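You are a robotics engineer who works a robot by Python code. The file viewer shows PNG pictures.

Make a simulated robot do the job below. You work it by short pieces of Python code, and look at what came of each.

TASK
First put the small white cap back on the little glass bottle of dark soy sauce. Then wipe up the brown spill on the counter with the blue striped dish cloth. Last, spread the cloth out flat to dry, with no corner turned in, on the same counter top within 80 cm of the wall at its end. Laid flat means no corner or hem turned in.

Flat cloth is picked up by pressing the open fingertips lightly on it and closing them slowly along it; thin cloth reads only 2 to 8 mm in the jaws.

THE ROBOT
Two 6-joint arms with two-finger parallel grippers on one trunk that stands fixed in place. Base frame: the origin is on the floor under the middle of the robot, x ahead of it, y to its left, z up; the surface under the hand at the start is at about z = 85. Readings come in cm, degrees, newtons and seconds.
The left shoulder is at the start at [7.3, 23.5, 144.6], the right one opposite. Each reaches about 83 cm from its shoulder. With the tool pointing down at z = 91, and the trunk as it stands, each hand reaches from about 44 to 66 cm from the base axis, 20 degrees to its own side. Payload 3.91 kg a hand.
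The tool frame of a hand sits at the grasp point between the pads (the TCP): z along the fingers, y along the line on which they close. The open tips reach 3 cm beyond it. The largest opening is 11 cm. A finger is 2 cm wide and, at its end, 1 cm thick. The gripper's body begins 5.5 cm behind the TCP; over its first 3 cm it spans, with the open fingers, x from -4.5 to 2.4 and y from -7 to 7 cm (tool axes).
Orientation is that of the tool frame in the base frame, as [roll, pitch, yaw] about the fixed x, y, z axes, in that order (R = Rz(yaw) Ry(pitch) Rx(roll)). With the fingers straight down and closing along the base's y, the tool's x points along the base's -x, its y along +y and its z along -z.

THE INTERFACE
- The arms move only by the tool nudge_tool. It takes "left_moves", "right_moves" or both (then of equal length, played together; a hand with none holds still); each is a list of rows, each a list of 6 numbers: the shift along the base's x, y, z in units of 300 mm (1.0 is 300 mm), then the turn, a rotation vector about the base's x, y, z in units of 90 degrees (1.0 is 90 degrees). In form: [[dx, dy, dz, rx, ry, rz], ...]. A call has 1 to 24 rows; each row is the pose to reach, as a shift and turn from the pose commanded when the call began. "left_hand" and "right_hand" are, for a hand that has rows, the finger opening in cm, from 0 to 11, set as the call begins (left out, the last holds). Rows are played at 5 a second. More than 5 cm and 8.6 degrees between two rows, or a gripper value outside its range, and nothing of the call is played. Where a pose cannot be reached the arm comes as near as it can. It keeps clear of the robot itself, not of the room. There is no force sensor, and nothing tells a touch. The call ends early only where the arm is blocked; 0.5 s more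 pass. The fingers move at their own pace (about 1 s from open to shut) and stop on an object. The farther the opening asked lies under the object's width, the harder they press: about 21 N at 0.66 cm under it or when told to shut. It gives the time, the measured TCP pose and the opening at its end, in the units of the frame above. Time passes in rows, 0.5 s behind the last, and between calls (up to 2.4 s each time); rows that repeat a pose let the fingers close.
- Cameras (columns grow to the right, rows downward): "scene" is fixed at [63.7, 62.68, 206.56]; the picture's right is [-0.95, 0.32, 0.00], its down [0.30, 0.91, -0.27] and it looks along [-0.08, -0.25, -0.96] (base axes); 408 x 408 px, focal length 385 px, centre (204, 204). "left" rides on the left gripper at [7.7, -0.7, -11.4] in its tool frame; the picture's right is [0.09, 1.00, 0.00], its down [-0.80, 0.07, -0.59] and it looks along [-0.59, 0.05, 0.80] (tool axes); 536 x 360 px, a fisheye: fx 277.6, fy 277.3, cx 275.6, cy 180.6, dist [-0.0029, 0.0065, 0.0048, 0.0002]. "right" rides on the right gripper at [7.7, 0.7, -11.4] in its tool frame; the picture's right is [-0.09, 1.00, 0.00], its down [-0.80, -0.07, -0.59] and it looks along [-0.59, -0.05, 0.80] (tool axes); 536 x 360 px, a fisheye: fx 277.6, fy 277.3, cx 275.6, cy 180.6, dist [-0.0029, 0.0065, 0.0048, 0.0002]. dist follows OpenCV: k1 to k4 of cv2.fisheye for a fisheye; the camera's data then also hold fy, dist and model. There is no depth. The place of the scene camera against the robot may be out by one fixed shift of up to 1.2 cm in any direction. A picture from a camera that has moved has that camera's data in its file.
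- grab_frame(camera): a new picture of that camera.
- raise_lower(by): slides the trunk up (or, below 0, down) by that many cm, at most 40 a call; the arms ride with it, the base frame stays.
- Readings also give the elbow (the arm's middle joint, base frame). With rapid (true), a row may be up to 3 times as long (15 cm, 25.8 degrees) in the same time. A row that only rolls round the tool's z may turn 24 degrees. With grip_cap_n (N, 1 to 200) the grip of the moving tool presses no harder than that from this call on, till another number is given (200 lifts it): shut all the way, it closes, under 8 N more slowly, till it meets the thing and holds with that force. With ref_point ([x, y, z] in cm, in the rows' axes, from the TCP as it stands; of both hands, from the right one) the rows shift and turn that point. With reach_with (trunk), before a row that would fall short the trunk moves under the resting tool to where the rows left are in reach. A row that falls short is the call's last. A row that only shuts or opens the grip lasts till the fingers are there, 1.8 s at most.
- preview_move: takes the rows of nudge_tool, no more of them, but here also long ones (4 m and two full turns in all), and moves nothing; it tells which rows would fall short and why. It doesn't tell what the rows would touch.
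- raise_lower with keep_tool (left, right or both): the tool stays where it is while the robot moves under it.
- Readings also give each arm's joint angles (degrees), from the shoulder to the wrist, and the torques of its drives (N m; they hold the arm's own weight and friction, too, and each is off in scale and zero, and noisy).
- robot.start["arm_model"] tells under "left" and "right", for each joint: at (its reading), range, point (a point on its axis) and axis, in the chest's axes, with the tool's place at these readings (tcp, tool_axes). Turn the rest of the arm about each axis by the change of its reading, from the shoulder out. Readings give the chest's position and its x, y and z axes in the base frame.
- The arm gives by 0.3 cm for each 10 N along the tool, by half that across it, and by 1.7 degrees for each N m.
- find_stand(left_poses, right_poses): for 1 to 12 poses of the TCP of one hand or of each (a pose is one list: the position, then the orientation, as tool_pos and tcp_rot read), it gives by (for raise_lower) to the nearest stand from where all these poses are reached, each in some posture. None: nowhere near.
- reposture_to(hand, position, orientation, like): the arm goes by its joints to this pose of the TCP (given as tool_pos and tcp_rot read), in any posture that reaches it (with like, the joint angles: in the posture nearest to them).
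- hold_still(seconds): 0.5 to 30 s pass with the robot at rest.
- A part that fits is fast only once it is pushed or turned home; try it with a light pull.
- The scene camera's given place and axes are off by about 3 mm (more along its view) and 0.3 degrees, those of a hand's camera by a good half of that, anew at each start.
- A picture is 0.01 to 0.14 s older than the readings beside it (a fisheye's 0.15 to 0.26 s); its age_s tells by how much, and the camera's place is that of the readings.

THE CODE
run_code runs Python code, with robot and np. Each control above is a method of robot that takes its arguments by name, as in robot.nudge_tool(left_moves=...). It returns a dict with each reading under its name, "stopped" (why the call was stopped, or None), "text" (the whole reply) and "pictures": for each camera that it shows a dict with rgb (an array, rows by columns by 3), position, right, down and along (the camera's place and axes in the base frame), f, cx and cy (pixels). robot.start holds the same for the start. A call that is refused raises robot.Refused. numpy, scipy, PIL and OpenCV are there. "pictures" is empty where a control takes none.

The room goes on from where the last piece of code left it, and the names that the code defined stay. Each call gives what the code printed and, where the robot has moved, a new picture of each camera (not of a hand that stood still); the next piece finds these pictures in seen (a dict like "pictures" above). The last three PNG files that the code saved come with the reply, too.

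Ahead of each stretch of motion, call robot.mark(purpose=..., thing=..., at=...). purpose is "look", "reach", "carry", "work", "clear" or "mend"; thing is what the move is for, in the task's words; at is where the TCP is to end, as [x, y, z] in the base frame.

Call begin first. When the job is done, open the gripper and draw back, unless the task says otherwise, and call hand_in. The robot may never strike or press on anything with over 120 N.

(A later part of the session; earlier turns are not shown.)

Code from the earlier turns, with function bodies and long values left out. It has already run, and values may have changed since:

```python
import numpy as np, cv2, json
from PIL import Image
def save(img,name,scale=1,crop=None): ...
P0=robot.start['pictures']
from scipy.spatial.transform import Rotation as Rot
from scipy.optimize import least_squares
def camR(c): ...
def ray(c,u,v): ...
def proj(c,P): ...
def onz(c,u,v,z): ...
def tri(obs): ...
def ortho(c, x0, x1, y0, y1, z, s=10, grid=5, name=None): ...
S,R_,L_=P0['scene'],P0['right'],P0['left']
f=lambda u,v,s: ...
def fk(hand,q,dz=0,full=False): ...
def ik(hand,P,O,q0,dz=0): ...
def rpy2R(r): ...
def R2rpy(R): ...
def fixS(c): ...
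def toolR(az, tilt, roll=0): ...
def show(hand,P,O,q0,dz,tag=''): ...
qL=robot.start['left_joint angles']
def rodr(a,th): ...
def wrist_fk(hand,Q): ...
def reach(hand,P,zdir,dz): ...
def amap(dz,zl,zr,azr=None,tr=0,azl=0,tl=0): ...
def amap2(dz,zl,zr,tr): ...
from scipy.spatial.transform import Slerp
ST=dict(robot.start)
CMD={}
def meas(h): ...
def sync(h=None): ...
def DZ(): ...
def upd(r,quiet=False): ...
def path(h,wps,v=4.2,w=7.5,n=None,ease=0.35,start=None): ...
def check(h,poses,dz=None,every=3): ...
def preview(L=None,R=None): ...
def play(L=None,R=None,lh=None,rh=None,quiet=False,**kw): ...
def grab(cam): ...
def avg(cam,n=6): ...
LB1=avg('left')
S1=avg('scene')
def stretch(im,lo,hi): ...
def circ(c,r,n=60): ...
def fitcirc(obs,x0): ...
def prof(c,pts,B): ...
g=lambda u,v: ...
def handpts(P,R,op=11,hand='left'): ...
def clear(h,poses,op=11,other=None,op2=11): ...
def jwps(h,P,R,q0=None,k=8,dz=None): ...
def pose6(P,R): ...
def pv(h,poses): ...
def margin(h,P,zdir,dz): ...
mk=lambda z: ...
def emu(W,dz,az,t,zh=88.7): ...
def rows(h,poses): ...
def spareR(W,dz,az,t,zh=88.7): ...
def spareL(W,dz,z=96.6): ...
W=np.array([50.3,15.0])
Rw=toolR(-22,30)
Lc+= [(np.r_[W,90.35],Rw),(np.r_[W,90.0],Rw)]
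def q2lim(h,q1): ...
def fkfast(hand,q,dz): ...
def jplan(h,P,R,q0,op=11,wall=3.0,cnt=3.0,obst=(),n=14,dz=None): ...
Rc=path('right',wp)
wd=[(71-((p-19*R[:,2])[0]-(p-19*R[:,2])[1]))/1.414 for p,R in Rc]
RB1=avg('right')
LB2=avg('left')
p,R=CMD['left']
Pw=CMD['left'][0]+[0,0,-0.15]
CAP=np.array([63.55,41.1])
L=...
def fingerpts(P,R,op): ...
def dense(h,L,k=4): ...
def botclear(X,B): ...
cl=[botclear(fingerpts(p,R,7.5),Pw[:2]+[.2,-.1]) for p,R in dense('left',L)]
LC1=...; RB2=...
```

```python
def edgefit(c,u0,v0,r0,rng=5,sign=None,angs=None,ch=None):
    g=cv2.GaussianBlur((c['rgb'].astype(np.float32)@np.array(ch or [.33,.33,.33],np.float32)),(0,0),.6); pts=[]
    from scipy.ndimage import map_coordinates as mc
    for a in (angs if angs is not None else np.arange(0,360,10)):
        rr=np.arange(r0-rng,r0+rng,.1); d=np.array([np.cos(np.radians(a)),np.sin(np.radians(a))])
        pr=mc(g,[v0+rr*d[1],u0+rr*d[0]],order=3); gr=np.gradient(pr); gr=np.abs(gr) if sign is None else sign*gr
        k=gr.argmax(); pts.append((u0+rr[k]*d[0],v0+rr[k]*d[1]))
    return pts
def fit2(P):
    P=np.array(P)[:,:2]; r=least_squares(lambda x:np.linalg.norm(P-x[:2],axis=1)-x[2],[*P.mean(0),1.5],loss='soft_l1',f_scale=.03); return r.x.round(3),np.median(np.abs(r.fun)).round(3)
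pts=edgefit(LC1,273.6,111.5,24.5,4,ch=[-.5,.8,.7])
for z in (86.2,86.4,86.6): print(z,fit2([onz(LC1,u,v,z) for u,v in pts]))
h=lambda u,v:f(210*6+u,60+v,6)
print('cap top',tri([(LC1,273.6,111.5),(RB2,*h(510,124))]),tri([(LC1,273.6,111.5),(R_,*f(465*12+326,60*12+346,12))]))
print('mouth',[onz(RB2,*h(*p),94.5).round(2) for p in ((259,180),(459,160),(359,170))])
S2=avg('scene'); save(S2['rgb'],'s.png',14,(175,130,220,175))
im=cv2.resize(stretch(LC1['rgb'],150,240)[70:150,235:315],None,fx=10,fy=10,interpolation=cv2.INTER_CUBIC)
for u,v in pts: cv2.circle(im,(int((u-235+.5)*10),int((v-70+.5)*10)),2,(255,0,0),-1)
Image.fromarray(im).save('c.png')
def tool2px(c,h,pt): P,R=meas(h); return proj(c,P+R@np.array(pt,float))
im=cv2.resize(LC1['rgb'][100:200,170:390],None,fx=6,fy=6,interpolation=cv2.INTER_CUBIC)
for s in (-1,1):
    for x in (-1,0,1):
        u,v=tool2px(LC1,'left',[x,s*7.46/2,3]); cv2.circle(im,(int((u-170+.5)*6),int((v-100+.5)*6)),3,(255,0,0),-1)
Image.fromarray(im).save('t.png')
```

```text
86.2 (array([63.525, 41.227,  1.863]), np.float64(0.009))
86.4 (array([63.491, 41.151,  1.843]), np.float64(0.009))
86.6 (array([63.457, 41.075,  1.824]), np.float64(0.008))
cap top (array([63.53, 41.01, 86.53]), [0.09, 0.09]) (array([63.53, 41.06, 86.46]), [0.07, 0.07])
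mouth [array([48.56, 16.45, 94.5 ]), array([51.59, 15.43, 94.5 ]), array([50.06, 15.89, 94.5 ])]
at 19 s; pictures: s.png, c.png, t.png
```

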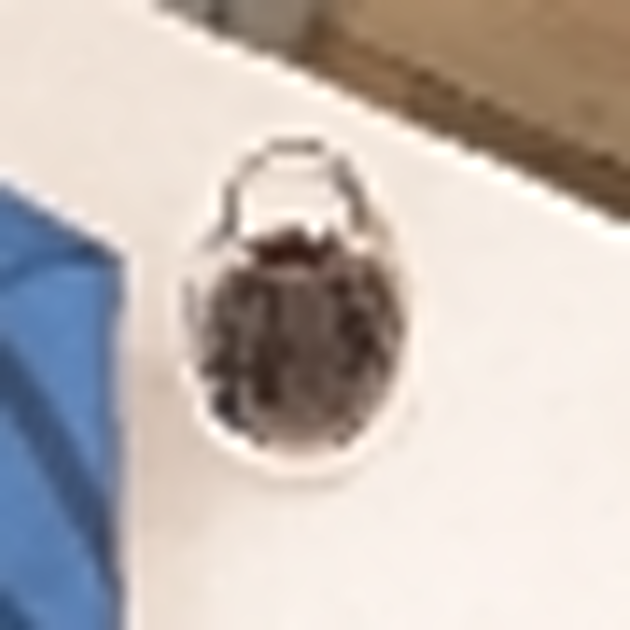

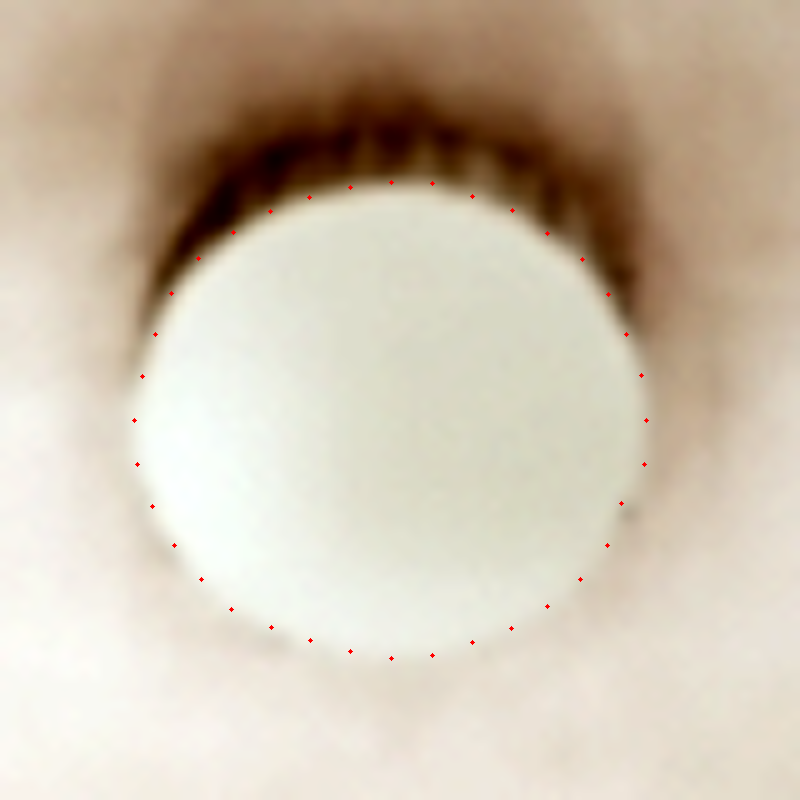

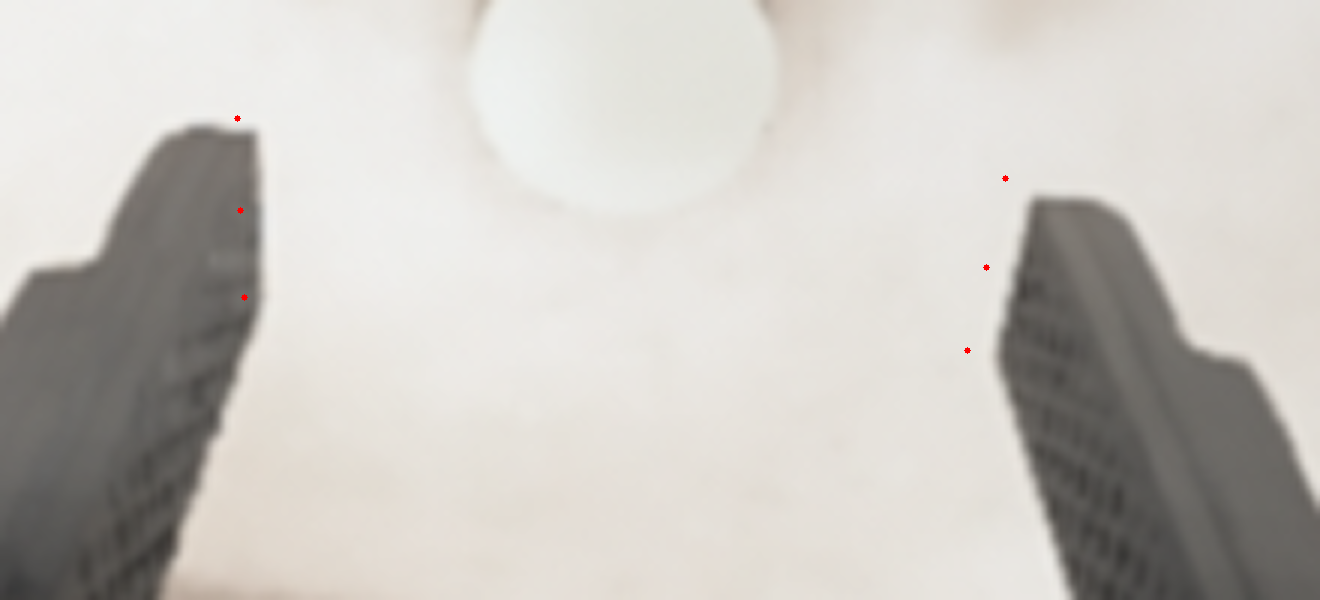

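```python
CAL={}
def fixH(c,h):
    c=dict(c); c['position']=np.array(c['position'],float)+camR(c).T@CAL[h]; return c
def calib(c,h,op,px):
    P,R=meas(h); T=[P+R@np.array(t) for t in ([1,-op/2,3],[-1,-op/2,3],[1,op/2,3],[-1,op/2,3])]
    def res(x):
        CAL[h]=x; return np.r_[(proj(fixH(c,h),np.array(T))-np.array(px)).ravel(),x[2]*8]
    r=least_squares(res,np.zeros(3)); CAL[h]=r.x; print(h,r.x.round(3),r.fun.round(1))
k=lambda u,v:f(170*6+u,600+v,6)
calib(LC1,'left',7.46,[k(257,131),k(262,310),k(1033,198),k(998,362)])
for z in (86.3,86.45,86.6): print(z,fit2([onz(fixH(LC1,'left'),u,v,z) for u,v in pts]))
a=cv2.resize(RB2['rgb'][110:190,150:210],None,fx=10,fy=10,interpolation=cv2.INTER_CUBIC); b=cv2.resize(RB2['rgb'][100:180,350:410],None,fx=10,fy=10,interpolation=cv2.INTER_CUBIC)
for s,im,o in ((-1,a,(150,110)),(1,b,(350,100))):
    for x in (-1,1):
        u,v=tool2px(RB2,'right',[x,s*5.505,3]); cv2.circle(im,(int((u-o[0]+.5)*10),int((v-o[1]+.5)*10)),3,(255,0,0),-1)
Image.fromarray(np.hstack([a,b])).save('t.png')
```

```text
left [-0.251 -0.161  0.096] [ 0.5  0.1  0.5  0.2 -0.1 -0.8 -0.9  0.6  0.8]
86.3 (array([63.681, 40.958,  1.836]), np.float64(0.009))
86.45 (array([63.656, 40.901,  1.821]), np.float64(0.008))
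86.6 (array([63.63 , 40.844,  1.806]), np.float64(0.008))
at 19 s; pictures: t.png
```

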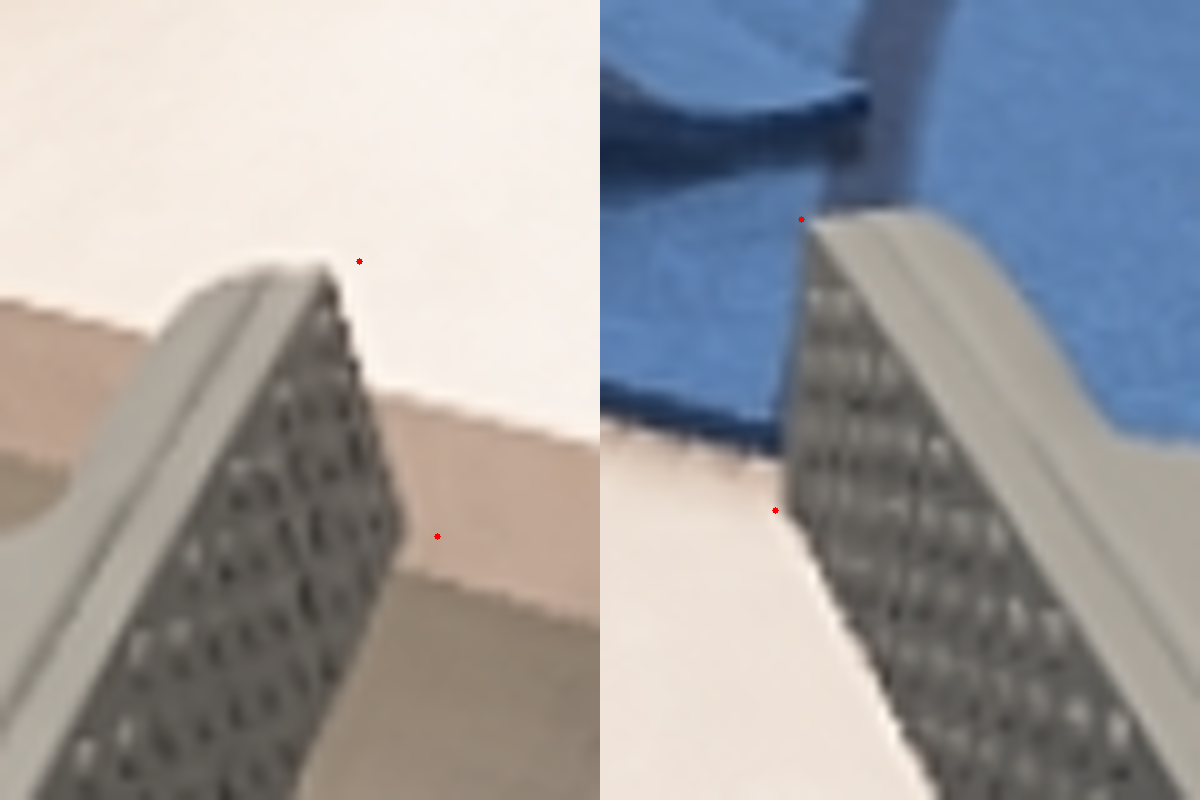

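```python
calib(RB2,'right',11.01,[f(1500+326,1100+264,10),f(1500+405,1100+530,10),f(3500+208,1000+222,10),f(3500+187,1000+510,10)])
Lf=lambda c:fixH(c,'left'); Rf=lambda c:fixH(c,'right')
print('spill corner',tri([(Lf(L_),*f(391,309,2.5)),(Lf(LB2),*f(1005,101,2)),(Rf(RB2),*h(152,418))]))
print('spill corner L only',tri([(Lf(L_),*f(391,309,2.5)),(Lf(LB2),*f(1005,101,2))]))
print('cloth c3',tri([(Lf(LC1),*f(563,21,2.5)),(Rf(R_),*f(1134,213,2.5)),(Rf(RB2),*h(637,205)),(Lf(L_),*f(463,482,2.5))]))
print('cap top',tri([(Lf(LC1),273.6,111.5),(Rf(RB2),*h(510,124)),(Rf(R_),*f(465*12+326,60*12+346,12))]))
print('cap base near',onz(Lf(LC1),*f(2350+390,700+125,10),85),onz(Lf(LC1),*f(2350+390,700+125,10),85.2))
print('mouth',tri([(Rf(RB2),*h(359,170)),(S2,*f(175*14+297,130*14+207,14))]))
print('mouth orig',tri([(Lf(LB1),*f(674,297,2.5)),(S1,*f(180*12+792,295*12+425,12))]))
print('base front',[onz(Rf(RB2),*h(405,757),z).round(2) for z in (85,85.2)])
print('liquid top',[tri([(Rf(RB2),*h(400,535)),(S2,*f(175*14+298,130*14+315,14))])])
```

```text
right [ 0.078 -0.035  0.242] [ 0.8 -0.3  0.9  1.  -0.5 -0.6 -1.1  0.1  1.9]
spill corner (array([48.  , 27.98, 84.91]), [0.31, 0.11, 0.27])
spill corner L only (array([47.91, 27.94, 84.78]), [0.19, 0.19])
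cloth c3 (array([63.66, 32.75, 85.88]), [0.16, 0.08, 0.29, 0.34])
cap top (array([63.63, 40.86, 86.47]), [0.02, 0.02, 0.03])
cap base near [62.94060757 39.22655669 85.        ] [62.91649334 39.17311061 85.2       ]
mouth (array([49.74, 14.98, 94.71]), [0.1, 0.1])
mouth orig (array([53.87, 72.23, 94.39]), [0.11, 0.11])
base front [array([48.81, 12.68, 85.  ]), array([48.74, 12.44, 85.2 ])]
liquid top [(array([49.75, 14.76, 88.11]), [0.06, 0.06])]
at 19 s; pictures: none, as the robot has not moved
```

```python
CAP=np.array([63.64,40.88])
robot.mark(purpose='reach',thing='small white cap',at=[63.64,40.88,88.25])
L=path('left',[(np.r_[CAP,89.5],toolR(80,0)),(np.r_[CAP,88.27],toolR(82,0))],v=2.0); print(len(L)); preview(L)
play(L=L,lh=5.0)
LC2=Lf(avg('left')); save(LC2['rgb'],'l.png',6,(180,70,380,230))
u,v=proj(LC2,np.r_[CAP,86.47]); print(u,v)
pts=edgefit(LC2,u,v,32,5,ch=[-.5,.8,.7],angs=np.r_[np.arange(20,161,10),np.arange(200,341,10)])
x,e=fit2([onz(LC2,a,b,86.47) for a,b in pts]); P,R=meas('left'); print(x,e,'in tool',(R.T@(np.r_[x[:2],86.47]-P)).round(2))
```

```text
6
every row is in reach
t 20.8 stopped None dz -11.1
  left [63.73, 40.88, 88.19] [179.7, 0.0, -97.9] open 5.03 q [46.5, 24.1, 0.0, 31.8, 21.1, -81.3, 71.2] tau [17.8, 7.96, 0.33, 4.78, 0.05, -0.15, 0.11]
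  right [44.68, 0.27, 93.15] [-179.6, -78.8, 69.4] open 11.01 q [-2.0, -10.4, 0.0, 91.9, 68.1, -71.1, 93.6] tau [6.85, -3.82, 0.7, 6.1, 0.8, 0.16, -0.03]
278.8726297981156 151.5061065957103
[63.7   40.908  1.839] 0.016 in tool [-0.02  0.02  1.72]
at 21 s; pictures: scene, left, l.png
```

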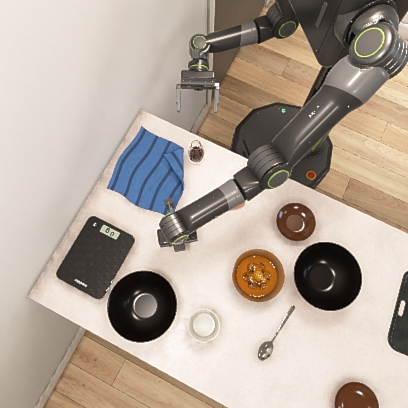

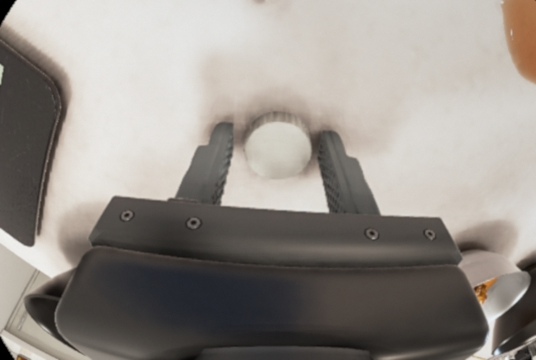

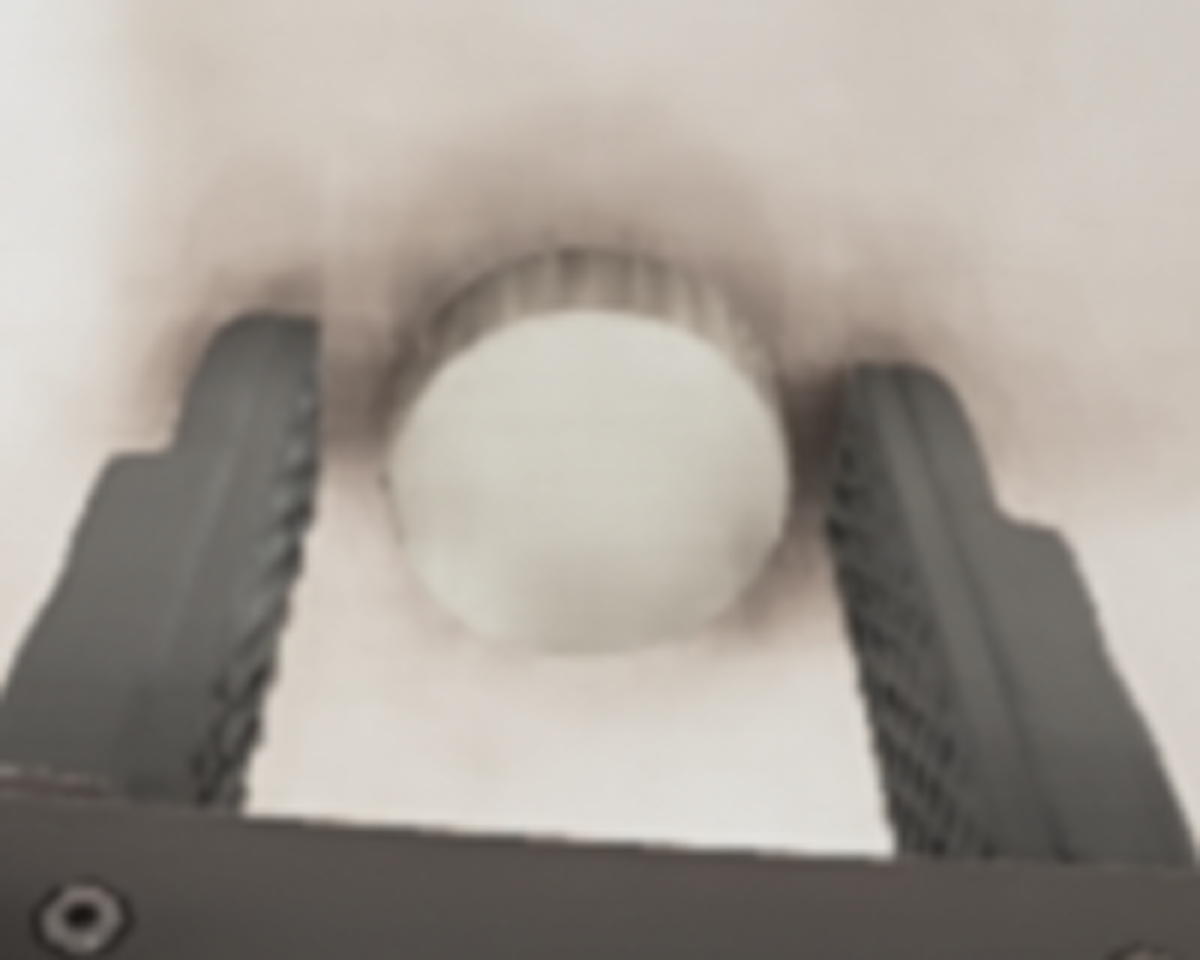

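```python
play(L=[CMD['left']],lh=0)
LC3=Lf(avg('left')); 
pts=edgefit(LC3,278.5,151,32,5,ch=[-.5,.8,.7],angs=np.r_[np.arange(40,141,10),np.arange(220,321,10)])
x,e=fit2([onz(LC3,a,b,86.47) for a,b in pts]); P,R=meas('left'); CAPT=R.T@(np.r_[x[:2],86.47]-P); print(x,e,'in tool',CAPT.round(2))
W=np.array([49.8,15.1])
for dz in (-4.5,-5,-5.5,-6):
    q=[ik('left',np.r_[W,z],toolR(0,0),qL,dz)[0].round(1) for z in (96.4,98.5)]
    print(dz,'left q2,q6',[(a[1],a[5]) for a in q],'right spare',[(az,t,spareR(W,dz,az,t,89.3)) for az,t in ((82,77),(86,77))])
```

```text
t 21.8 stopped None dz -11.1
  left [63.56, 40.96, 88.37] [180.0, 0.2, -97.9] open 3.66 q [45.8, 24.2, 0.0, 33.3, 21.1, -81.7, 71.5] tau [18.32, 6.95, 0.19, 4.79, -0.06, -0.11, 0.09]
  right [44.69, 0.27, 93.15] [-179.7, -78.8, 69.5] open 11.01 q [-2.0, -10.3, 0.0, 91.9, 68.1, -71.1, 93.6] tau [6.78, -3.98, 0.67, 6.39, 0.74, 0.14, -0.02]
[63.709 40.932  1.843] 0.018 in tool [ 0.01 -0.15  1.9 ]
-4.5 left q2,q6 [(np.float64(-7.8), np.float64(-108.5)), (np.float64(-7.9), np.float64(-112.3))] right spare [(82, 77, "right hand would fall short: row 5, 6, 7, 8, 9, 10, 11, 12, 13, 14, 15, 16, 17, 18, 19, 20, 21, 22 (row 5: the arm would meet the robot's body; short by 3.8 cm and 0.0 degrees; the last pose is in reach with the trunk moved by -60.0 cm; with reach_with the robot looks for a place from which the rows are in reach)"), (86, 77, np.float64(1.0))]
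-5 left q2,q6 [(np.float64(-7.8), np.float64(-109.4)), (np.float64(-7.9), np.float64(-113.2))] right spare [(82, 77, "right hand would fall short: row 5, 6, 7, 8, 9, 10, 11, 12, 13, 14, 15, 16, 17, 18, 19, 20, 21, 22 (row 5: the arm would meet the robot's body; short by 4.3 cm and 0.0 degrees; the last pose is in reach with the trunk moved by -60.0 cm; with reach_with the robot looks for a place from which the rows are in reach)"), (86, 77, np.float64(2.2))]
-5.5 left q2,q6 [(np.float64(-7.8), np.float64(-110.3)), (np.float64(-7.9), np.float64(-114.0))] right spare [(82, 77, "right hand would fall short: row 5, 6, 7, 8, 9, 10, 11, 12, 13, 14, 15, 16, 17, 18, 19, 20, 21, 22 (row 5: the arm would meet the robot's body; short by 4.6 cm and 0.0 degrees; the last pose is in reach with the trunk moved by -60.0 cm; with reach_with the robot looks for a place from which the rows are in reach)"), (86, 77, np.float64(-1.4))]
-6 left q2,q6 [(np.float64(-7.9), np.float64(-111.2)), (np.float64(-8.0), np.float64(-114.0))] right spare [(82, 77, "right hand would fall short: row 5, 6, 7, 8, 9, 10, 11, 12, 13, 14, 15, 16, 17, 18, 19, 20, 21, 22 (row 5: the arm would meet the robot's body; short by 4.8 cm and 0.0 degrees; the last pose is in reach with the trunk moved by -60.0 cm; with reach_with the robot looks for a place from which the rows are in reach)"), (86, 77, "right hand would fall short: row 5, 6, 7, 8, 9, 10, 11, 12, 13, 14, 15, 16, 17, 18, 19, 20, 21, 22 (row 5: the arm would meet the robot's body; short by 0.4 cm and 0.0 degrees; the last pose is in reach with the trunk moved by -60.0 cm; with reach_with the robot looks for a place from which the rows are in reach)")]
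at 22 s; pictures: scene, left
```

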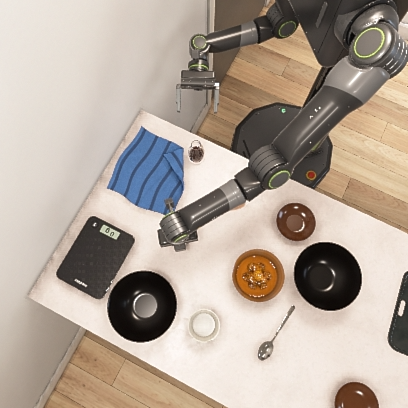

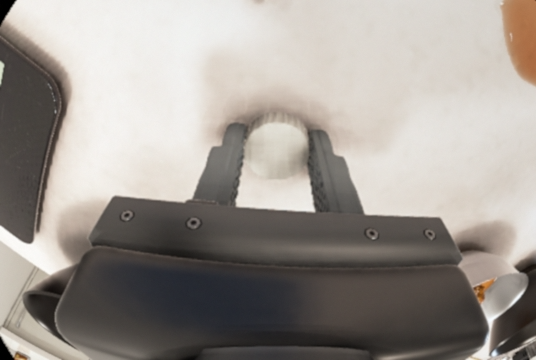

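```python
for dz in (-4.5,-5,-5.5):
    for az,t in ((85,77),(88,77),(91,77),(88,79),(85,80)):
        q,e=ik('right',np.r_[W,89.3],toolR(az,t,180),[20,-10,0,40,80,-60,60],dz); s=spareR(W,dz,az,t,89.3)
        print(dz,az,t,q.round(1),'e%.2f'%e,'model spare %.1f'%(q[1]-q2lim('right',q[0])),s if not isinstance(s,str) else 'no '+s[s.find('('):][:60])
```

```text
-4.5 85 77 [ 40.4 -14.6   0.    7.   91.  -58.4  47.2] e0.06 model spare 2.4 1.4
-4.5 88 77 [ 41.1 -14.4   0.    7.   88.7 -60.   48.4] e0.50 model spare 2.7 -0.2
-4.5 91 77 [ 41.8 -14.2   0.    7.   86.5 -61.5  49.4] e0.96 model spare 3.1 -2.2
-4.5 88 79 [ 40.7 -14.3   0.    7.   90.3 -60.9  47.2] e0.83 model spare 2.7 -1.8
-4.5 85 80 [ 39.8 -14.5   0.    7.   93.5 -59.8  45.3] e0.56 model spare 2.3 -0.6
-5 85 77 [ 35.4 -14.9   0.   17.8  84.7 -59.   54.5] e0.00 model spare 0.6 -1.0
-5 88 77 [ 41.4 -14.4   0.    7.   88.7 -60.5  48.7] e0.23 model spare 2.8 1.0
-5 91 77 [ 42.1 -14.2   0.    7.   86.5 -62.   49.7] e0.68 model spare 3.2 -1.0
-5 88 79 [ 41.  -14.3   0.    7.   90.4 -61.4  47.5] e0.55 model spare 2.8 -0.2
-5 85 80 [ 40.1 -14.5   0.    7.   93.5 -60.3  45.6] e0.27 model spare 2.4 0.6
-5.5 85 77 [ 32.9 -15.2   0.   23.2  81.6 -59.6  58.4] e0.00 model spare -0.4 no (row 5: the arm would meet the robot's body; short by 0.4 cm
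-5.5 88 77 [ 39.2 -14.5   0.   12.2  85.9 -61.2  52.3] e0.00 model spare 2.2 2.2
-5.5 91 77 [ 42.4 -14.2   0.    7.   86.6 -62.6  50. ] e0.41 model spare 3.3 0.2
-5.5 88 79 [ 41.3 -14.3   0.    7.   90.4 -61.9  47.8] e0.27 model spare 2.9 0.6
-5.5 85 80 [ 39.3 -14.5   0.    9.1  92.4 -60.8  47.2] e0.00 model spare 2.2 1.8
at 22 s; pictures: scene
```

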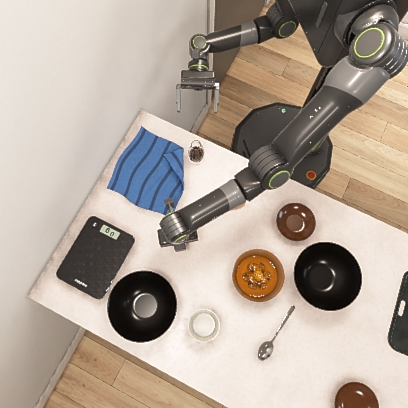

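```python
def U(az): return np.array([np.cos(np.radians(az)),np.sin(np.radians(az))])
for dz in (-5,-5.5):
    for az,t in ((80,77),(83,77),(86,77),(83,79),(86,79)):
        Wh=W-1.6*U(az); q,e=ik('right',np.r_[Wh,89.3],toolR(az,t,180),[20,-10,0,40,80,-60,60],dz); s=spareR(Wh,dz,az,t,89.3)
        print(dz,az,t,q.round(1),'e%.2f'%e,'model spare %.1f'%(q[1]-q2lim('right',q[0])),s if not isinstance(s,str) else 'no '+s[s.find('('):][:60])
```

```text
-5 80 77 [ 25.5 -15.2   0.   34.3  78.6 -57.9  63. ] e0.00 model spare -2.8 no (row 5: the arm would meet the robot's body; short by 3.1 cm
-5 83 77 [ 28.7 -14.4   0.   29.6  79.8 -59.9  61. ] e0.00 model spare -1.0 no (row 5: the arm would meet the robot's body; short by 0.6 cm
-5 86 77 [ 32.6 -13.7   0.   23.2  81.7 -61.8  57.9] e0.00 model spare 1.0 None
-5 83 79 [ 30.4 -14.    0.   25.3  84.3 -60.6  56.8] e0.00 model spare -0.0 -1.4
-5 86 79 [ 35.6 -13.3   0.   16.4  87.2 -62.5  52.3] e0.00 model spare 2.3 2.6
-5.5 80 77 [ 24.5 -15.4   0.   37.   77.  -58.4  65.1] e0.00 model spare -3.3 no (row 5: the arm would meet the robot's body; short by 3.4 cm
-5.5 83 77 [ 27.5 -14.7   0.   32.7  78.1 -60.4  63.2] e0.00 model spare -1.6 no (row 5: the arm would meet the robot's body; short by 1.8 cm
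-5.5 86 77 [ 31.  -13.9   0.   27.2  79.6 -62.3  60.7] e0.00 model spare 0.3 -0.6
-5.5 83 79 [ 28.8 -14.3   0.   29.1  82.2 -61.   59.5] e0.00 model spare -0.8 -2.6
-5.5 86 79 [ 32.9 -13.5   0.   22.4  84.1 -62.9  56.3] e0.00 model spare 1.2 None
at 22 s; pictures: scene
```

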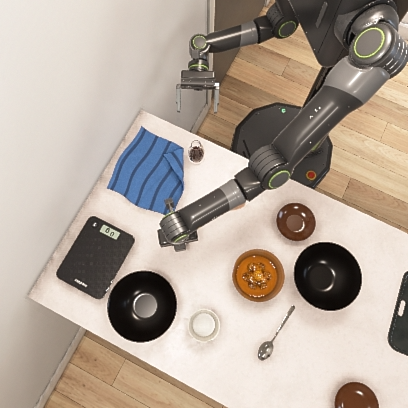

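```python
robot.mark(purpose='carry',thing='small white cap',at=[54.0,21.0,99.3])
upd(robot.raise_lower(by=6.0)); 
for k_ in ('left','right'): CMD[k_]=(CMD[k_][0]+[0,0,6.0],CMD[k_][1])
print(CMD['left'][0],CMD['right'][0])
Rh=toolR(87,77.5,180); Ph=np.r_[W-1.6*U(87),89.3]
Rc=path('right',[(np.array([48.0,4.6,93.0]),toolR(82,78,180)),(Ph-4.6*Rh[:,2]+[0.1,0,0.1],Rh),(Ph,Rh)],v=2.2)
Lc=path('left',[(np.array([60,32,98.2]),toolR(115,0)),(np.array([54,21,99.3]),toolR(155,0))],w=7.8)
print(len(Rc),len(Lc)); n=max(len(Rc),len(Lc)); Rc+=[Rc[-1]]*(n-len(Rc)); Lc+=[Lc[-1]]*(n-len(Lc))
check('right',Rc,every=2); check('left',Lc); clear('right',Rc,9,Lc,3.7); preview(Lc,Rc)
print(np.round([botclear(fingerpts(p,R,9),W) for p,R in Rc],1))
```

```text
t 23.1 stopped None dz -5.0
  left [63.61, 40.92, 94.3] [179.9, 0.1, -97.9] open 3.66 q [46.0, 24.1, 0.0, 32.6, 21.0, -81.3, 71.4] tau [17.76, 7.91, 0.26, 4.74, -0.02, -0.17, 0.12]
  right [44.62, 0.2, 99.0] [-179.7, -78.8, 69.5] open 11.01 q [-1.9, -10.3, 0.0, 91.6, 68.1, -71.0, 93.4] tau [6.05, -4.12, 0.63, 6.73, 0.71, 0.05, 0.02]
[63.64 40.88 94.27] [44.8  0.3 99. ]
11 12
0 [45.   0.5 98.6] q [ -0. -10.   0.  89.  69. -71.  92.] err 0.00 elbow [ 10. -18. 105.]
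2 [46.5  2.1 95.8] q [  6.  -9.   0.  77.  71. -71.  86.] err 0.00 elbow [ 13. -18. 105.]
4 [48.   4.6 93. ] q [ 14.  -9.   0.  61.  74. -72.  78.] err 0.00 elbow [ 18. -18. 106.]
6 [49.4  7.7 90.9] q [ 23. -10.   0.  45.  76. -70.  70.] err 0.00 elbow [ 23. -17. 108.]
8 [49.7 11.5 89.7] q [ 30. -12.   0.  29.  80. -65.  61.] err 0.00 elbow [ 26. -15. 111.]
10 [49.7 13.5 89.3] q [ 35. -13.   0.  19.  84. -63.  55.] err 0.00 elbow [ 28. -14. 112.]
11 [49.7 13.5 89.3] q [ 35. -13.   0.  19.  84. -63.  55.] err 0.00 elbow [ 28. -14. 112.]
0 [63.5 40.4 94.6] q [ 47.  24.   0.  32.  21. -81.  73.] err 0.00 elbow [ 36.  34. 120.]
3 [61.3 35.  97.3] q [ 39.  20.   0.  56.  19. -95. 102.] err 0.00 elbow [ 32.  33. 116.]
6 [58.6 29.1 98.7] q [  34.   14.    0.   71.   15. -104.  129.] err 0.00 elbow [ 30.  30. 113.]
9 [55.2 23.  99.3] q [  29.    6.    0.   82.    8. -110.  154.] err 0.00 elbow [ 27.  26. 110.]
11 [54.  21.  99.3] q [  28.    3.    0.   85.    5. -112.  162.] err 0.00 elbow [ 27.  24. 109.]
right wall 2.4 counter 1.1 other 6.9 @11
every row is in reach
[12.  11.1  9.8  8.4  6.6  5.2  3.7  2.4  1.7  1.7  1.8  1.8]
at 23 s; pictures: scene, right, left
```

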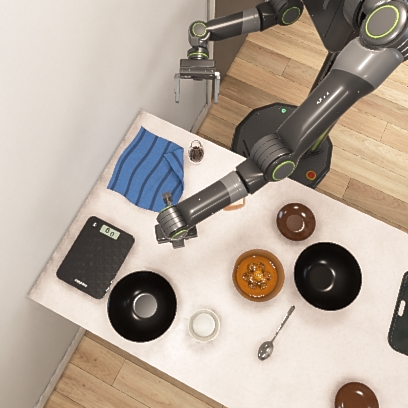

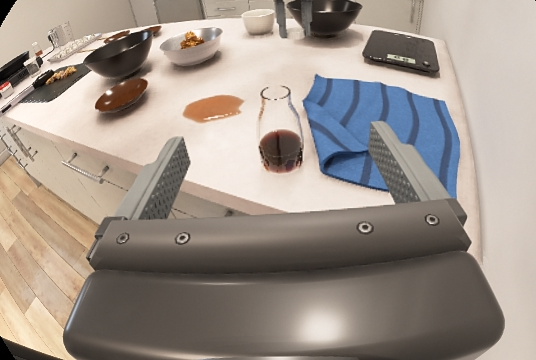

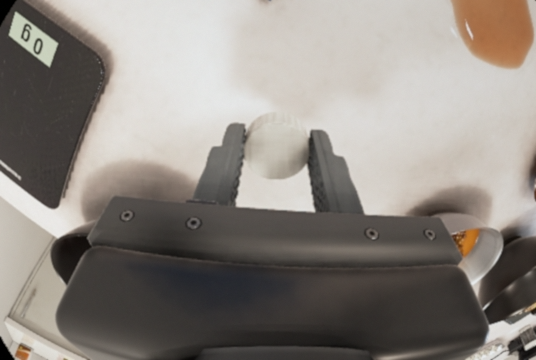

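```python
RB3=avg('right'); save(RB3['rgb'],'r.png',8,(240,70,380,190))
from scipy.ndimage import map_coordinates as mc
def ringfit(cs,x0,r0=None):
    gs=[cv2.GaussianBlur(c['rgb'].astype(np.float32).mean(2),(0,0),.7) for c in cs]
    def cost(x):
        s=0
        for c,g in zip(cs,gs):
            uv=proj(c,circ(x[:3],r0 or x[3],90)); s+=mc(g,[uv[:,1],uv[:,0]],order=1).mean()
        return s
    from scipy.optimize import minimize
    best=None
    for dx in (-.15,0,.15):
      for dy in (-.3,0,.3):
        for dz in (-.15,.1):
            x=np.array(x0)+[dx,dy,dz,0]; r=minimize(cost,x,method='Nelder-Mead',options=dict(initial_simplex=np.vstack([x,x+np.eye(4)*.08]),xatol=1e-3))
            if best is None or r.fun<best.fun: best=r
    return best.x.round(3),round(best.fun,1)
print(ringfit([Rf(RB3),Rf(RB2)],[49.8,15.1,94.7,1.5]))
print(ringfit([Lf(LB1)],[53.87,72.23,94.4,1.5]))
```

```text
(array([49.723, 14.528, 94.889,  1.421]), np.float64(336.4))
(array([53.923, 72.098, 94.441,  1.446]), np.float64(165.1))
at 23 s; pictures: r.png
```

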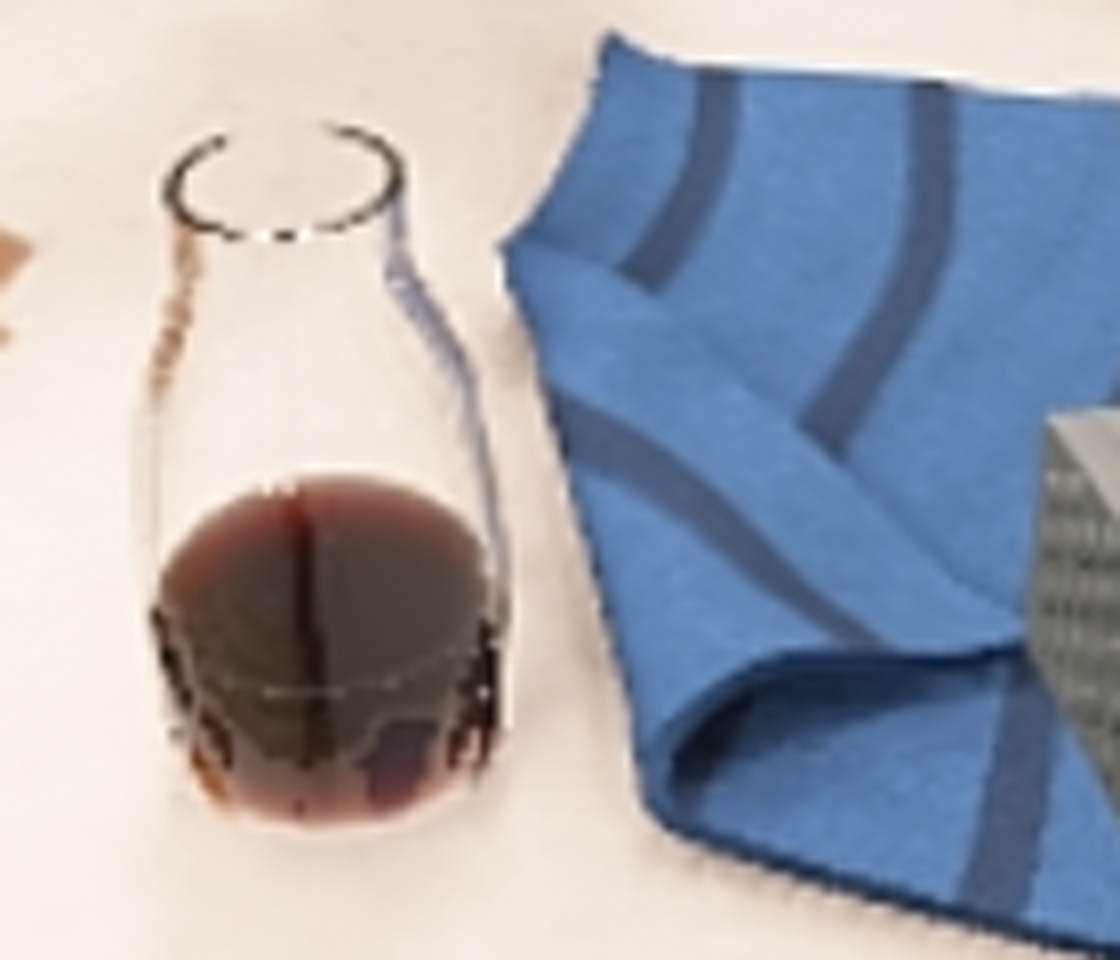

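```python
p,R=CMD['right']; CMD['right']=(p+[-0.14,-0.07,0.0],R)
W=np.array([49.76,14.85]); Ph=np.r_[W-1.5*U(87),89.35]
Rc=path('right',[(np.array([47.8,4.6,93.0]),toolR(81,78,180)),(Ph-4.6*Rh[:,2]+[0.05,0,0.1],Rh),(Ph,Rh)],v=2.2,n=12)
preview(Lc,Rc)
robot.mark(purpose='reach',thing='little glass bottle of soy sauce (to hold it), with the cap brought near',at=list(map(float,Ph)))
play(L=Lc,R=Rc,rh=9.0)
RB4=avg('right'); LB4=avg('left'); save(RB4['rgb'],'r.png',2.5); save(LB4['rgb'],'l.png',2.5)
```

```text
every row is in reach
t 26.7 stopped None dz -5.0
  left [53.79, 21.11, 99.34] [179.9, 0.1, -25.1] open 3.63 q [26.9, 3.0, 0.0, 86.7, 4.5, -112.7, 161.8] tau [13.49, 1.27, 0.2, 5.03, -0.1, 0.0, 0.07]
  right [49.69, 13.28, 89.55] [179.1, -77.4, 88.1] open 9.01 q [30.5, -13.7, 0.0, 27.5, 79.4, -63.7, 59.9] tau [13.86, -4.34, 0.45, 4.82, 0.67, -0.37, -0.06]
at 27 s; pictures: scene, right, left, r.png, l.png
```

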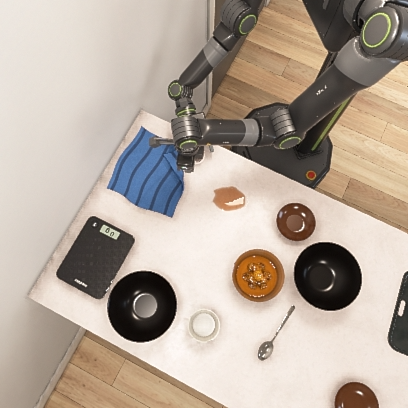

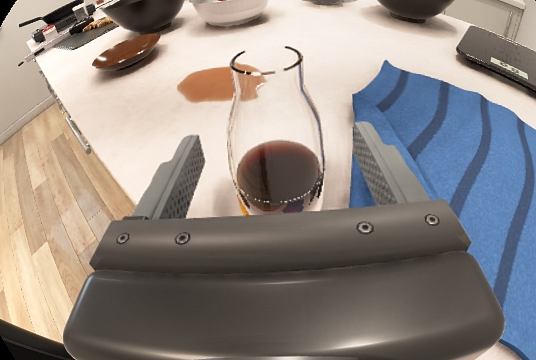

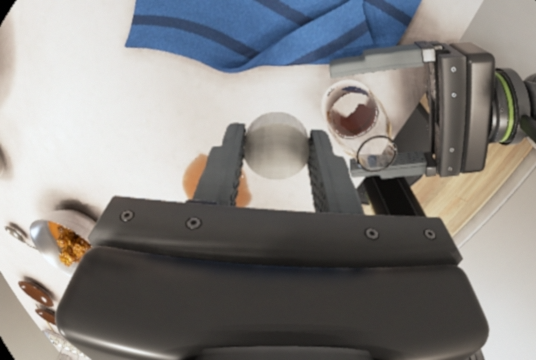

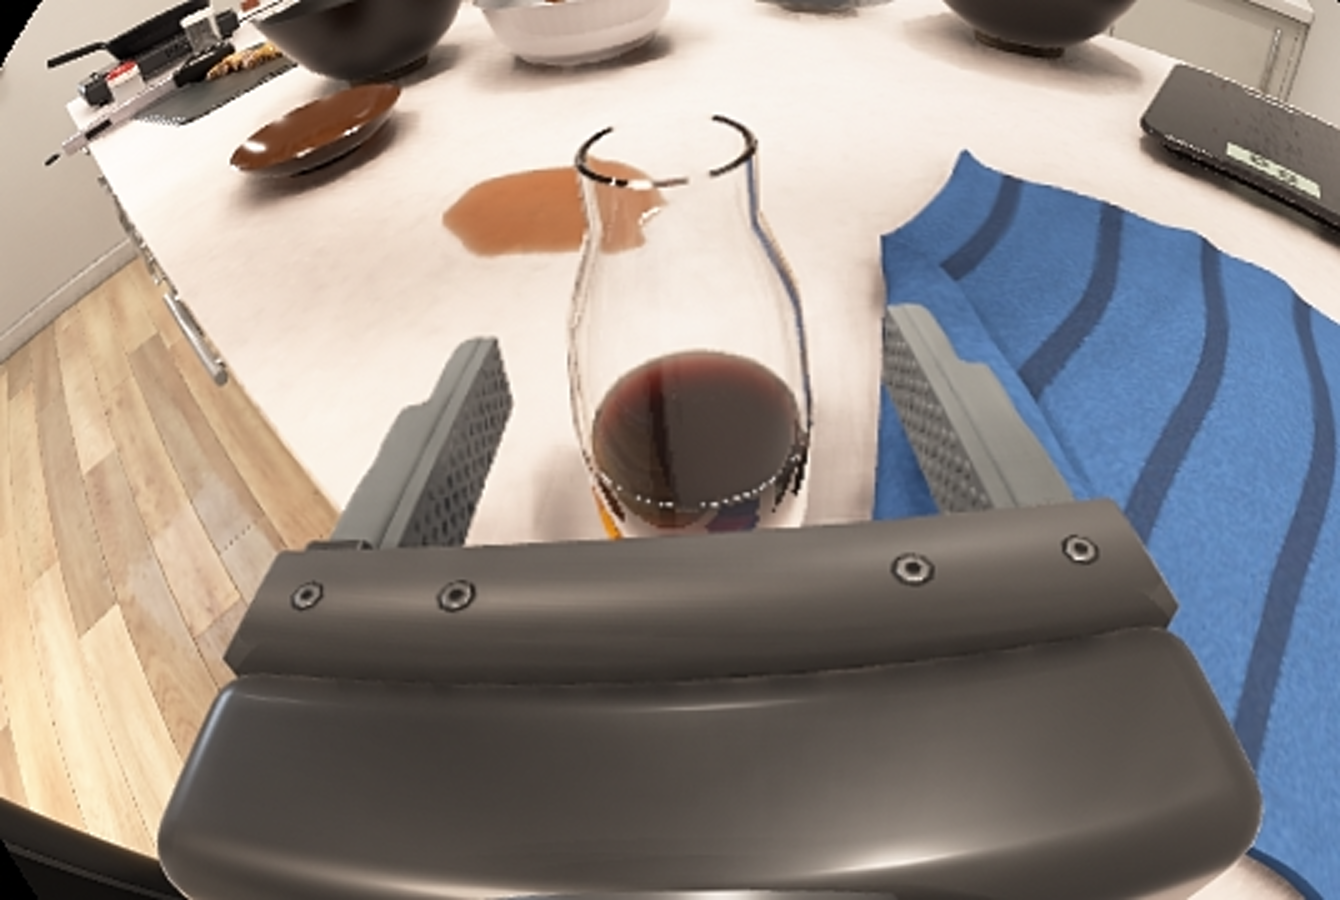

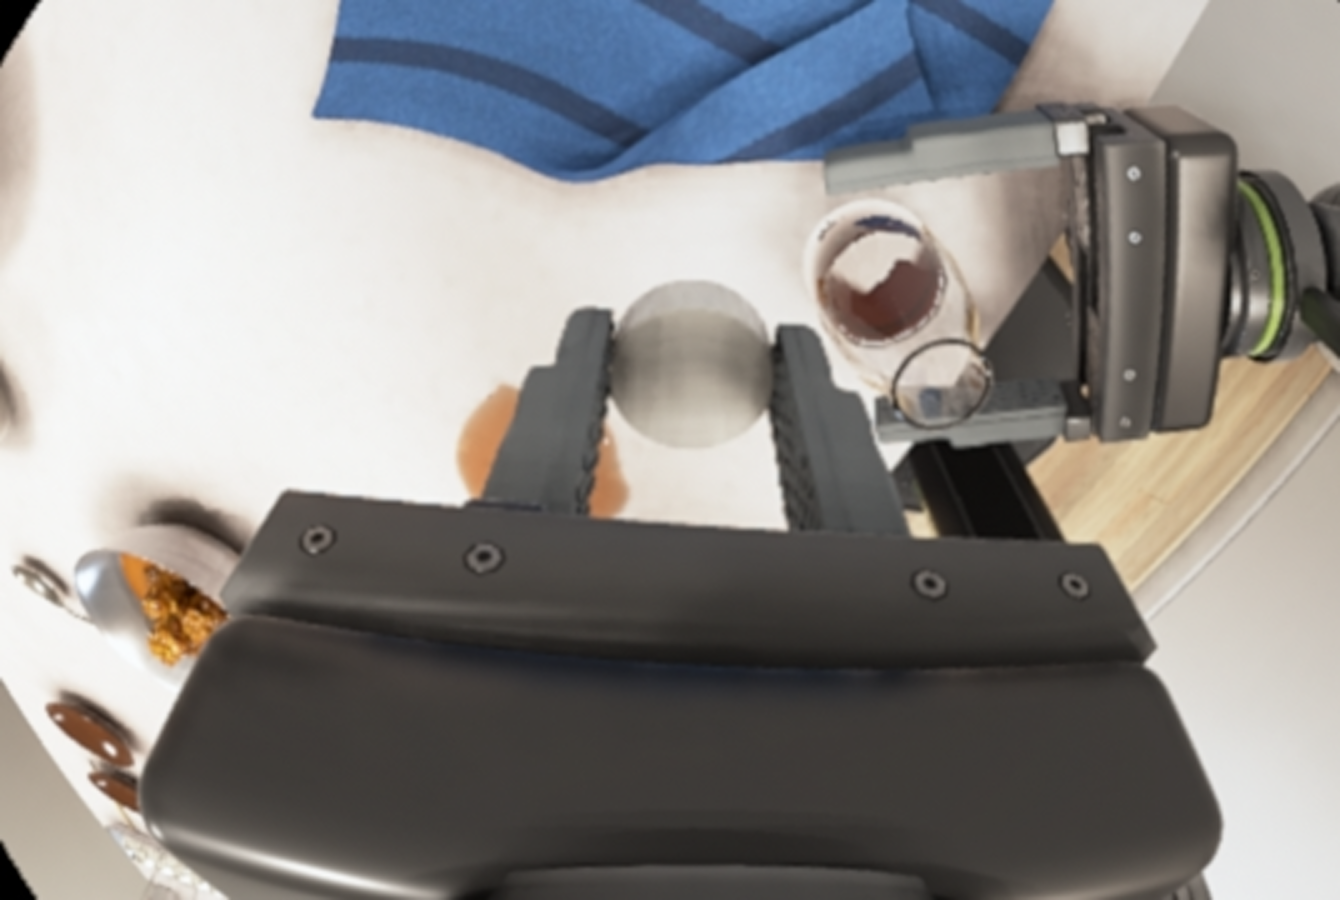

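```python
def ridge(c,u0,v0,a,b,ang,angs,rng=4):
    g=cv2.GaussianBlur(c['rgb'].astype(np.float32).mean(2),(0,0),.6); pts=[]
    for t in angs:
        e=np.array([a*np.cos(np.radians(t)),b*np.sin(np.radians(t))]); e=Rot.from_euler('z',ang,degrees=True).as_matrix()[:2,:2]@e
        r0=np.linalg.norm(e); d=e/r0; rr=np.arange(r0-rng,r0+rng,.1); pr=mc(g,[v0+rr*d[1],u0+rr*d[0]],order=3); k=pr.argmin()
        if 3<k<len(rr)-4 and min(pr[:k].max(),pr[k:].max())-pr[k]>25: pts.append((u0+rr[k]*d[0],v0+rr[k]*d[1]))
    return pts
def mouthfit(cl,cr):
    pl=ridge(cl,376,153,19,16.5,-25,np.arange(0,360,10)); pr=ridge(cr,266,59,34.5,14,-5,np.arange(0,360,8))
    def res(x): return np.array([np.linalg.norm(onz(c,u,v,x[2])[:2]-x[:2])-x[3] for c,ps in ((cl,pl),(cr,pr)) for u,v in ps])
    r=least_squares(res,[49.8,15,94.7,1.45],loss='soft_l1',f_scale=.03); print('n',len(pl),len(pr),'both',r.x.round(3),np.median(np.abs(r.fun)).round(3))
    for z in (94.4,94.6,94.8): print(z,'L',fit2([onz(cl,u,v,z) for u,v in pl]),'R',fit2([onz(cr,u,v,z) for u,v in pr]))
    return r.x
M=mouthfit(Lf(LB4),Rf(RB4))
MOUNT={}
for hh in ('left','right'):
    P,R=np.array(robot.start[hh+'_tool_pos']),rpy2R(robot.start[hh+'_tcp_rot']); c=P0[hh]; MOUNT[hh]=(R.T@(np.array(c['position'])-P),camR(c)@R)
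def toolof(c,hh):
    R=camR(c).T@MOUNT[hh][1]; return np.array(c['position'])-R@MOUNT[hh][0],R
P,R=toolof(RB4,'right'); print('right tool',P.round(2),R2rpy(R).round(1),'bottle axis in tool',(R.T@(np.r_[M[:2],89.2]-P)).round(2))
P,R=toolof(LB4,'left'); print('left tool',P.round(2),R2rpy(R).round(1))
```

```text
n 25 33 both [49.684 15.236 94.405  1.465] 0.013
94.4 L (array([49.693, 15.249,  1.449]), np.float64(0.01)) R (array([49.68 , 15.251,  1.476]), np.float64(0.015))
94.6 L (array([49.836, 15.291,  1.431]), np.float64(0.01)) R (array([49.683, 14.792,  1.415]), np.float64(0.014))
94.8 L (array([49.979, 15.334,  1.414]), np.float64(0.01)) R (array([49.685, 14.333,  1.355]), np.float64(0.013))
right tool [49.51 13.38 89.42] [179.3 -77.3  87.9] bottle axis in tool [0.2  0.09 1.87]
left tool [53.79 21.23 99.39] [ 1.799e+02  1.000e-01 -2.500e+01]
at 27 s; pictures: none, as the robot has not moved
```

```python
Ph=Ph+[0.05,0.3,-0.1]
play(R=[(Ph,Rh)],rh=0)
RB5=avg('right'); LB5=avg('left'); M=mouthfit(Lf(LB5),Rf(RB5))
P,R=toolof(RB5,'right'); print('right tool',P.round(2),R2rpy(R).round(1))
P,R=toolof(LB5,'left'); print('left tool',P.round(2),R2rpy(R).round(1))
# cap in the left tool frame, from pixels only
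for c in (LC3,LB5):
    cf=Lf(c); P,R=toolof(c,'left'); pts=edgefit(c,277.5,151,31,4,ch=[-.5,.8,.7],angs=np.arange(30,151,10))
    out=[]
    for u,v in pts:
        o,d=ray(cf,u,v); o=R.T@(o-P); d=R.T@d; out.append(o+d*(1.8-o[2])/d[2])
    out=np.array(out); r=least_squares(lambda x:np.linalg.norm(out[:,:2]-x,axis=1)-1.84,[0,0],loss='soft_l1',f_scale=.03); print('cap in tool',r.x.round(2),P[2].round(2))
save(LB5['rgb'],'l.png',6,(220,80,420,200)); save(RB5['rgb'],'r.png',4,(170,20,390,230))
```

```text
t 27.9 stopped None dz -5.0
  left [53.81, 21.09, 99.35] [179.9, 0.1, -25.1] open 3.63 q [27.0, 3.0, 0.0, 86.5, 4.5, -112.6, 161.8] tau [14.19, 0.8, 0.23, 4.74, -0.05, 0.02, 0.12]
  right [49.6, 13.7, 89.47] [179.9, -77.4, 87.1] open 5.27 q [31.7, -13.9, 0.0, 25.3, 80.4, -63.2, 58.9] tau [12.66, -3.28, 0.87, 3.65, 0.29, -0.01, -0.05]
n 24 20 both [49.703 15.214 94.462  1.452] 0.045
94.4 L (array([49.717, 15.18 ,  1.451]), np.float64(0.015)) R (array([49.632, 15.399,  1.478]), np.float64(0.019))
94.6 L (array([49.859, 15.223,  1.433]), np.float64(0.015)) R (array([49.635, 14.946,  1.418]), np.float64(0.019))
94.8 L (array([50.002, 15.266,  1.415]), np.float64(0.015)) R (array([49.637, 14.492,  1.358]), np.float64(0.018))
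right tool [49.43 13.64 89.45] [-179.8  -77.4   87.1]
left tool [53.81 21.22 99.41] [ 1.799e+02  1.000e-01 -2.500e+01]
cap in tool [ 0.15 -0.09] 88.15
cap in tool [ 0.16 -0.14] 99.41
at 28 s; pictures: scene, right, l.png, r.png
```

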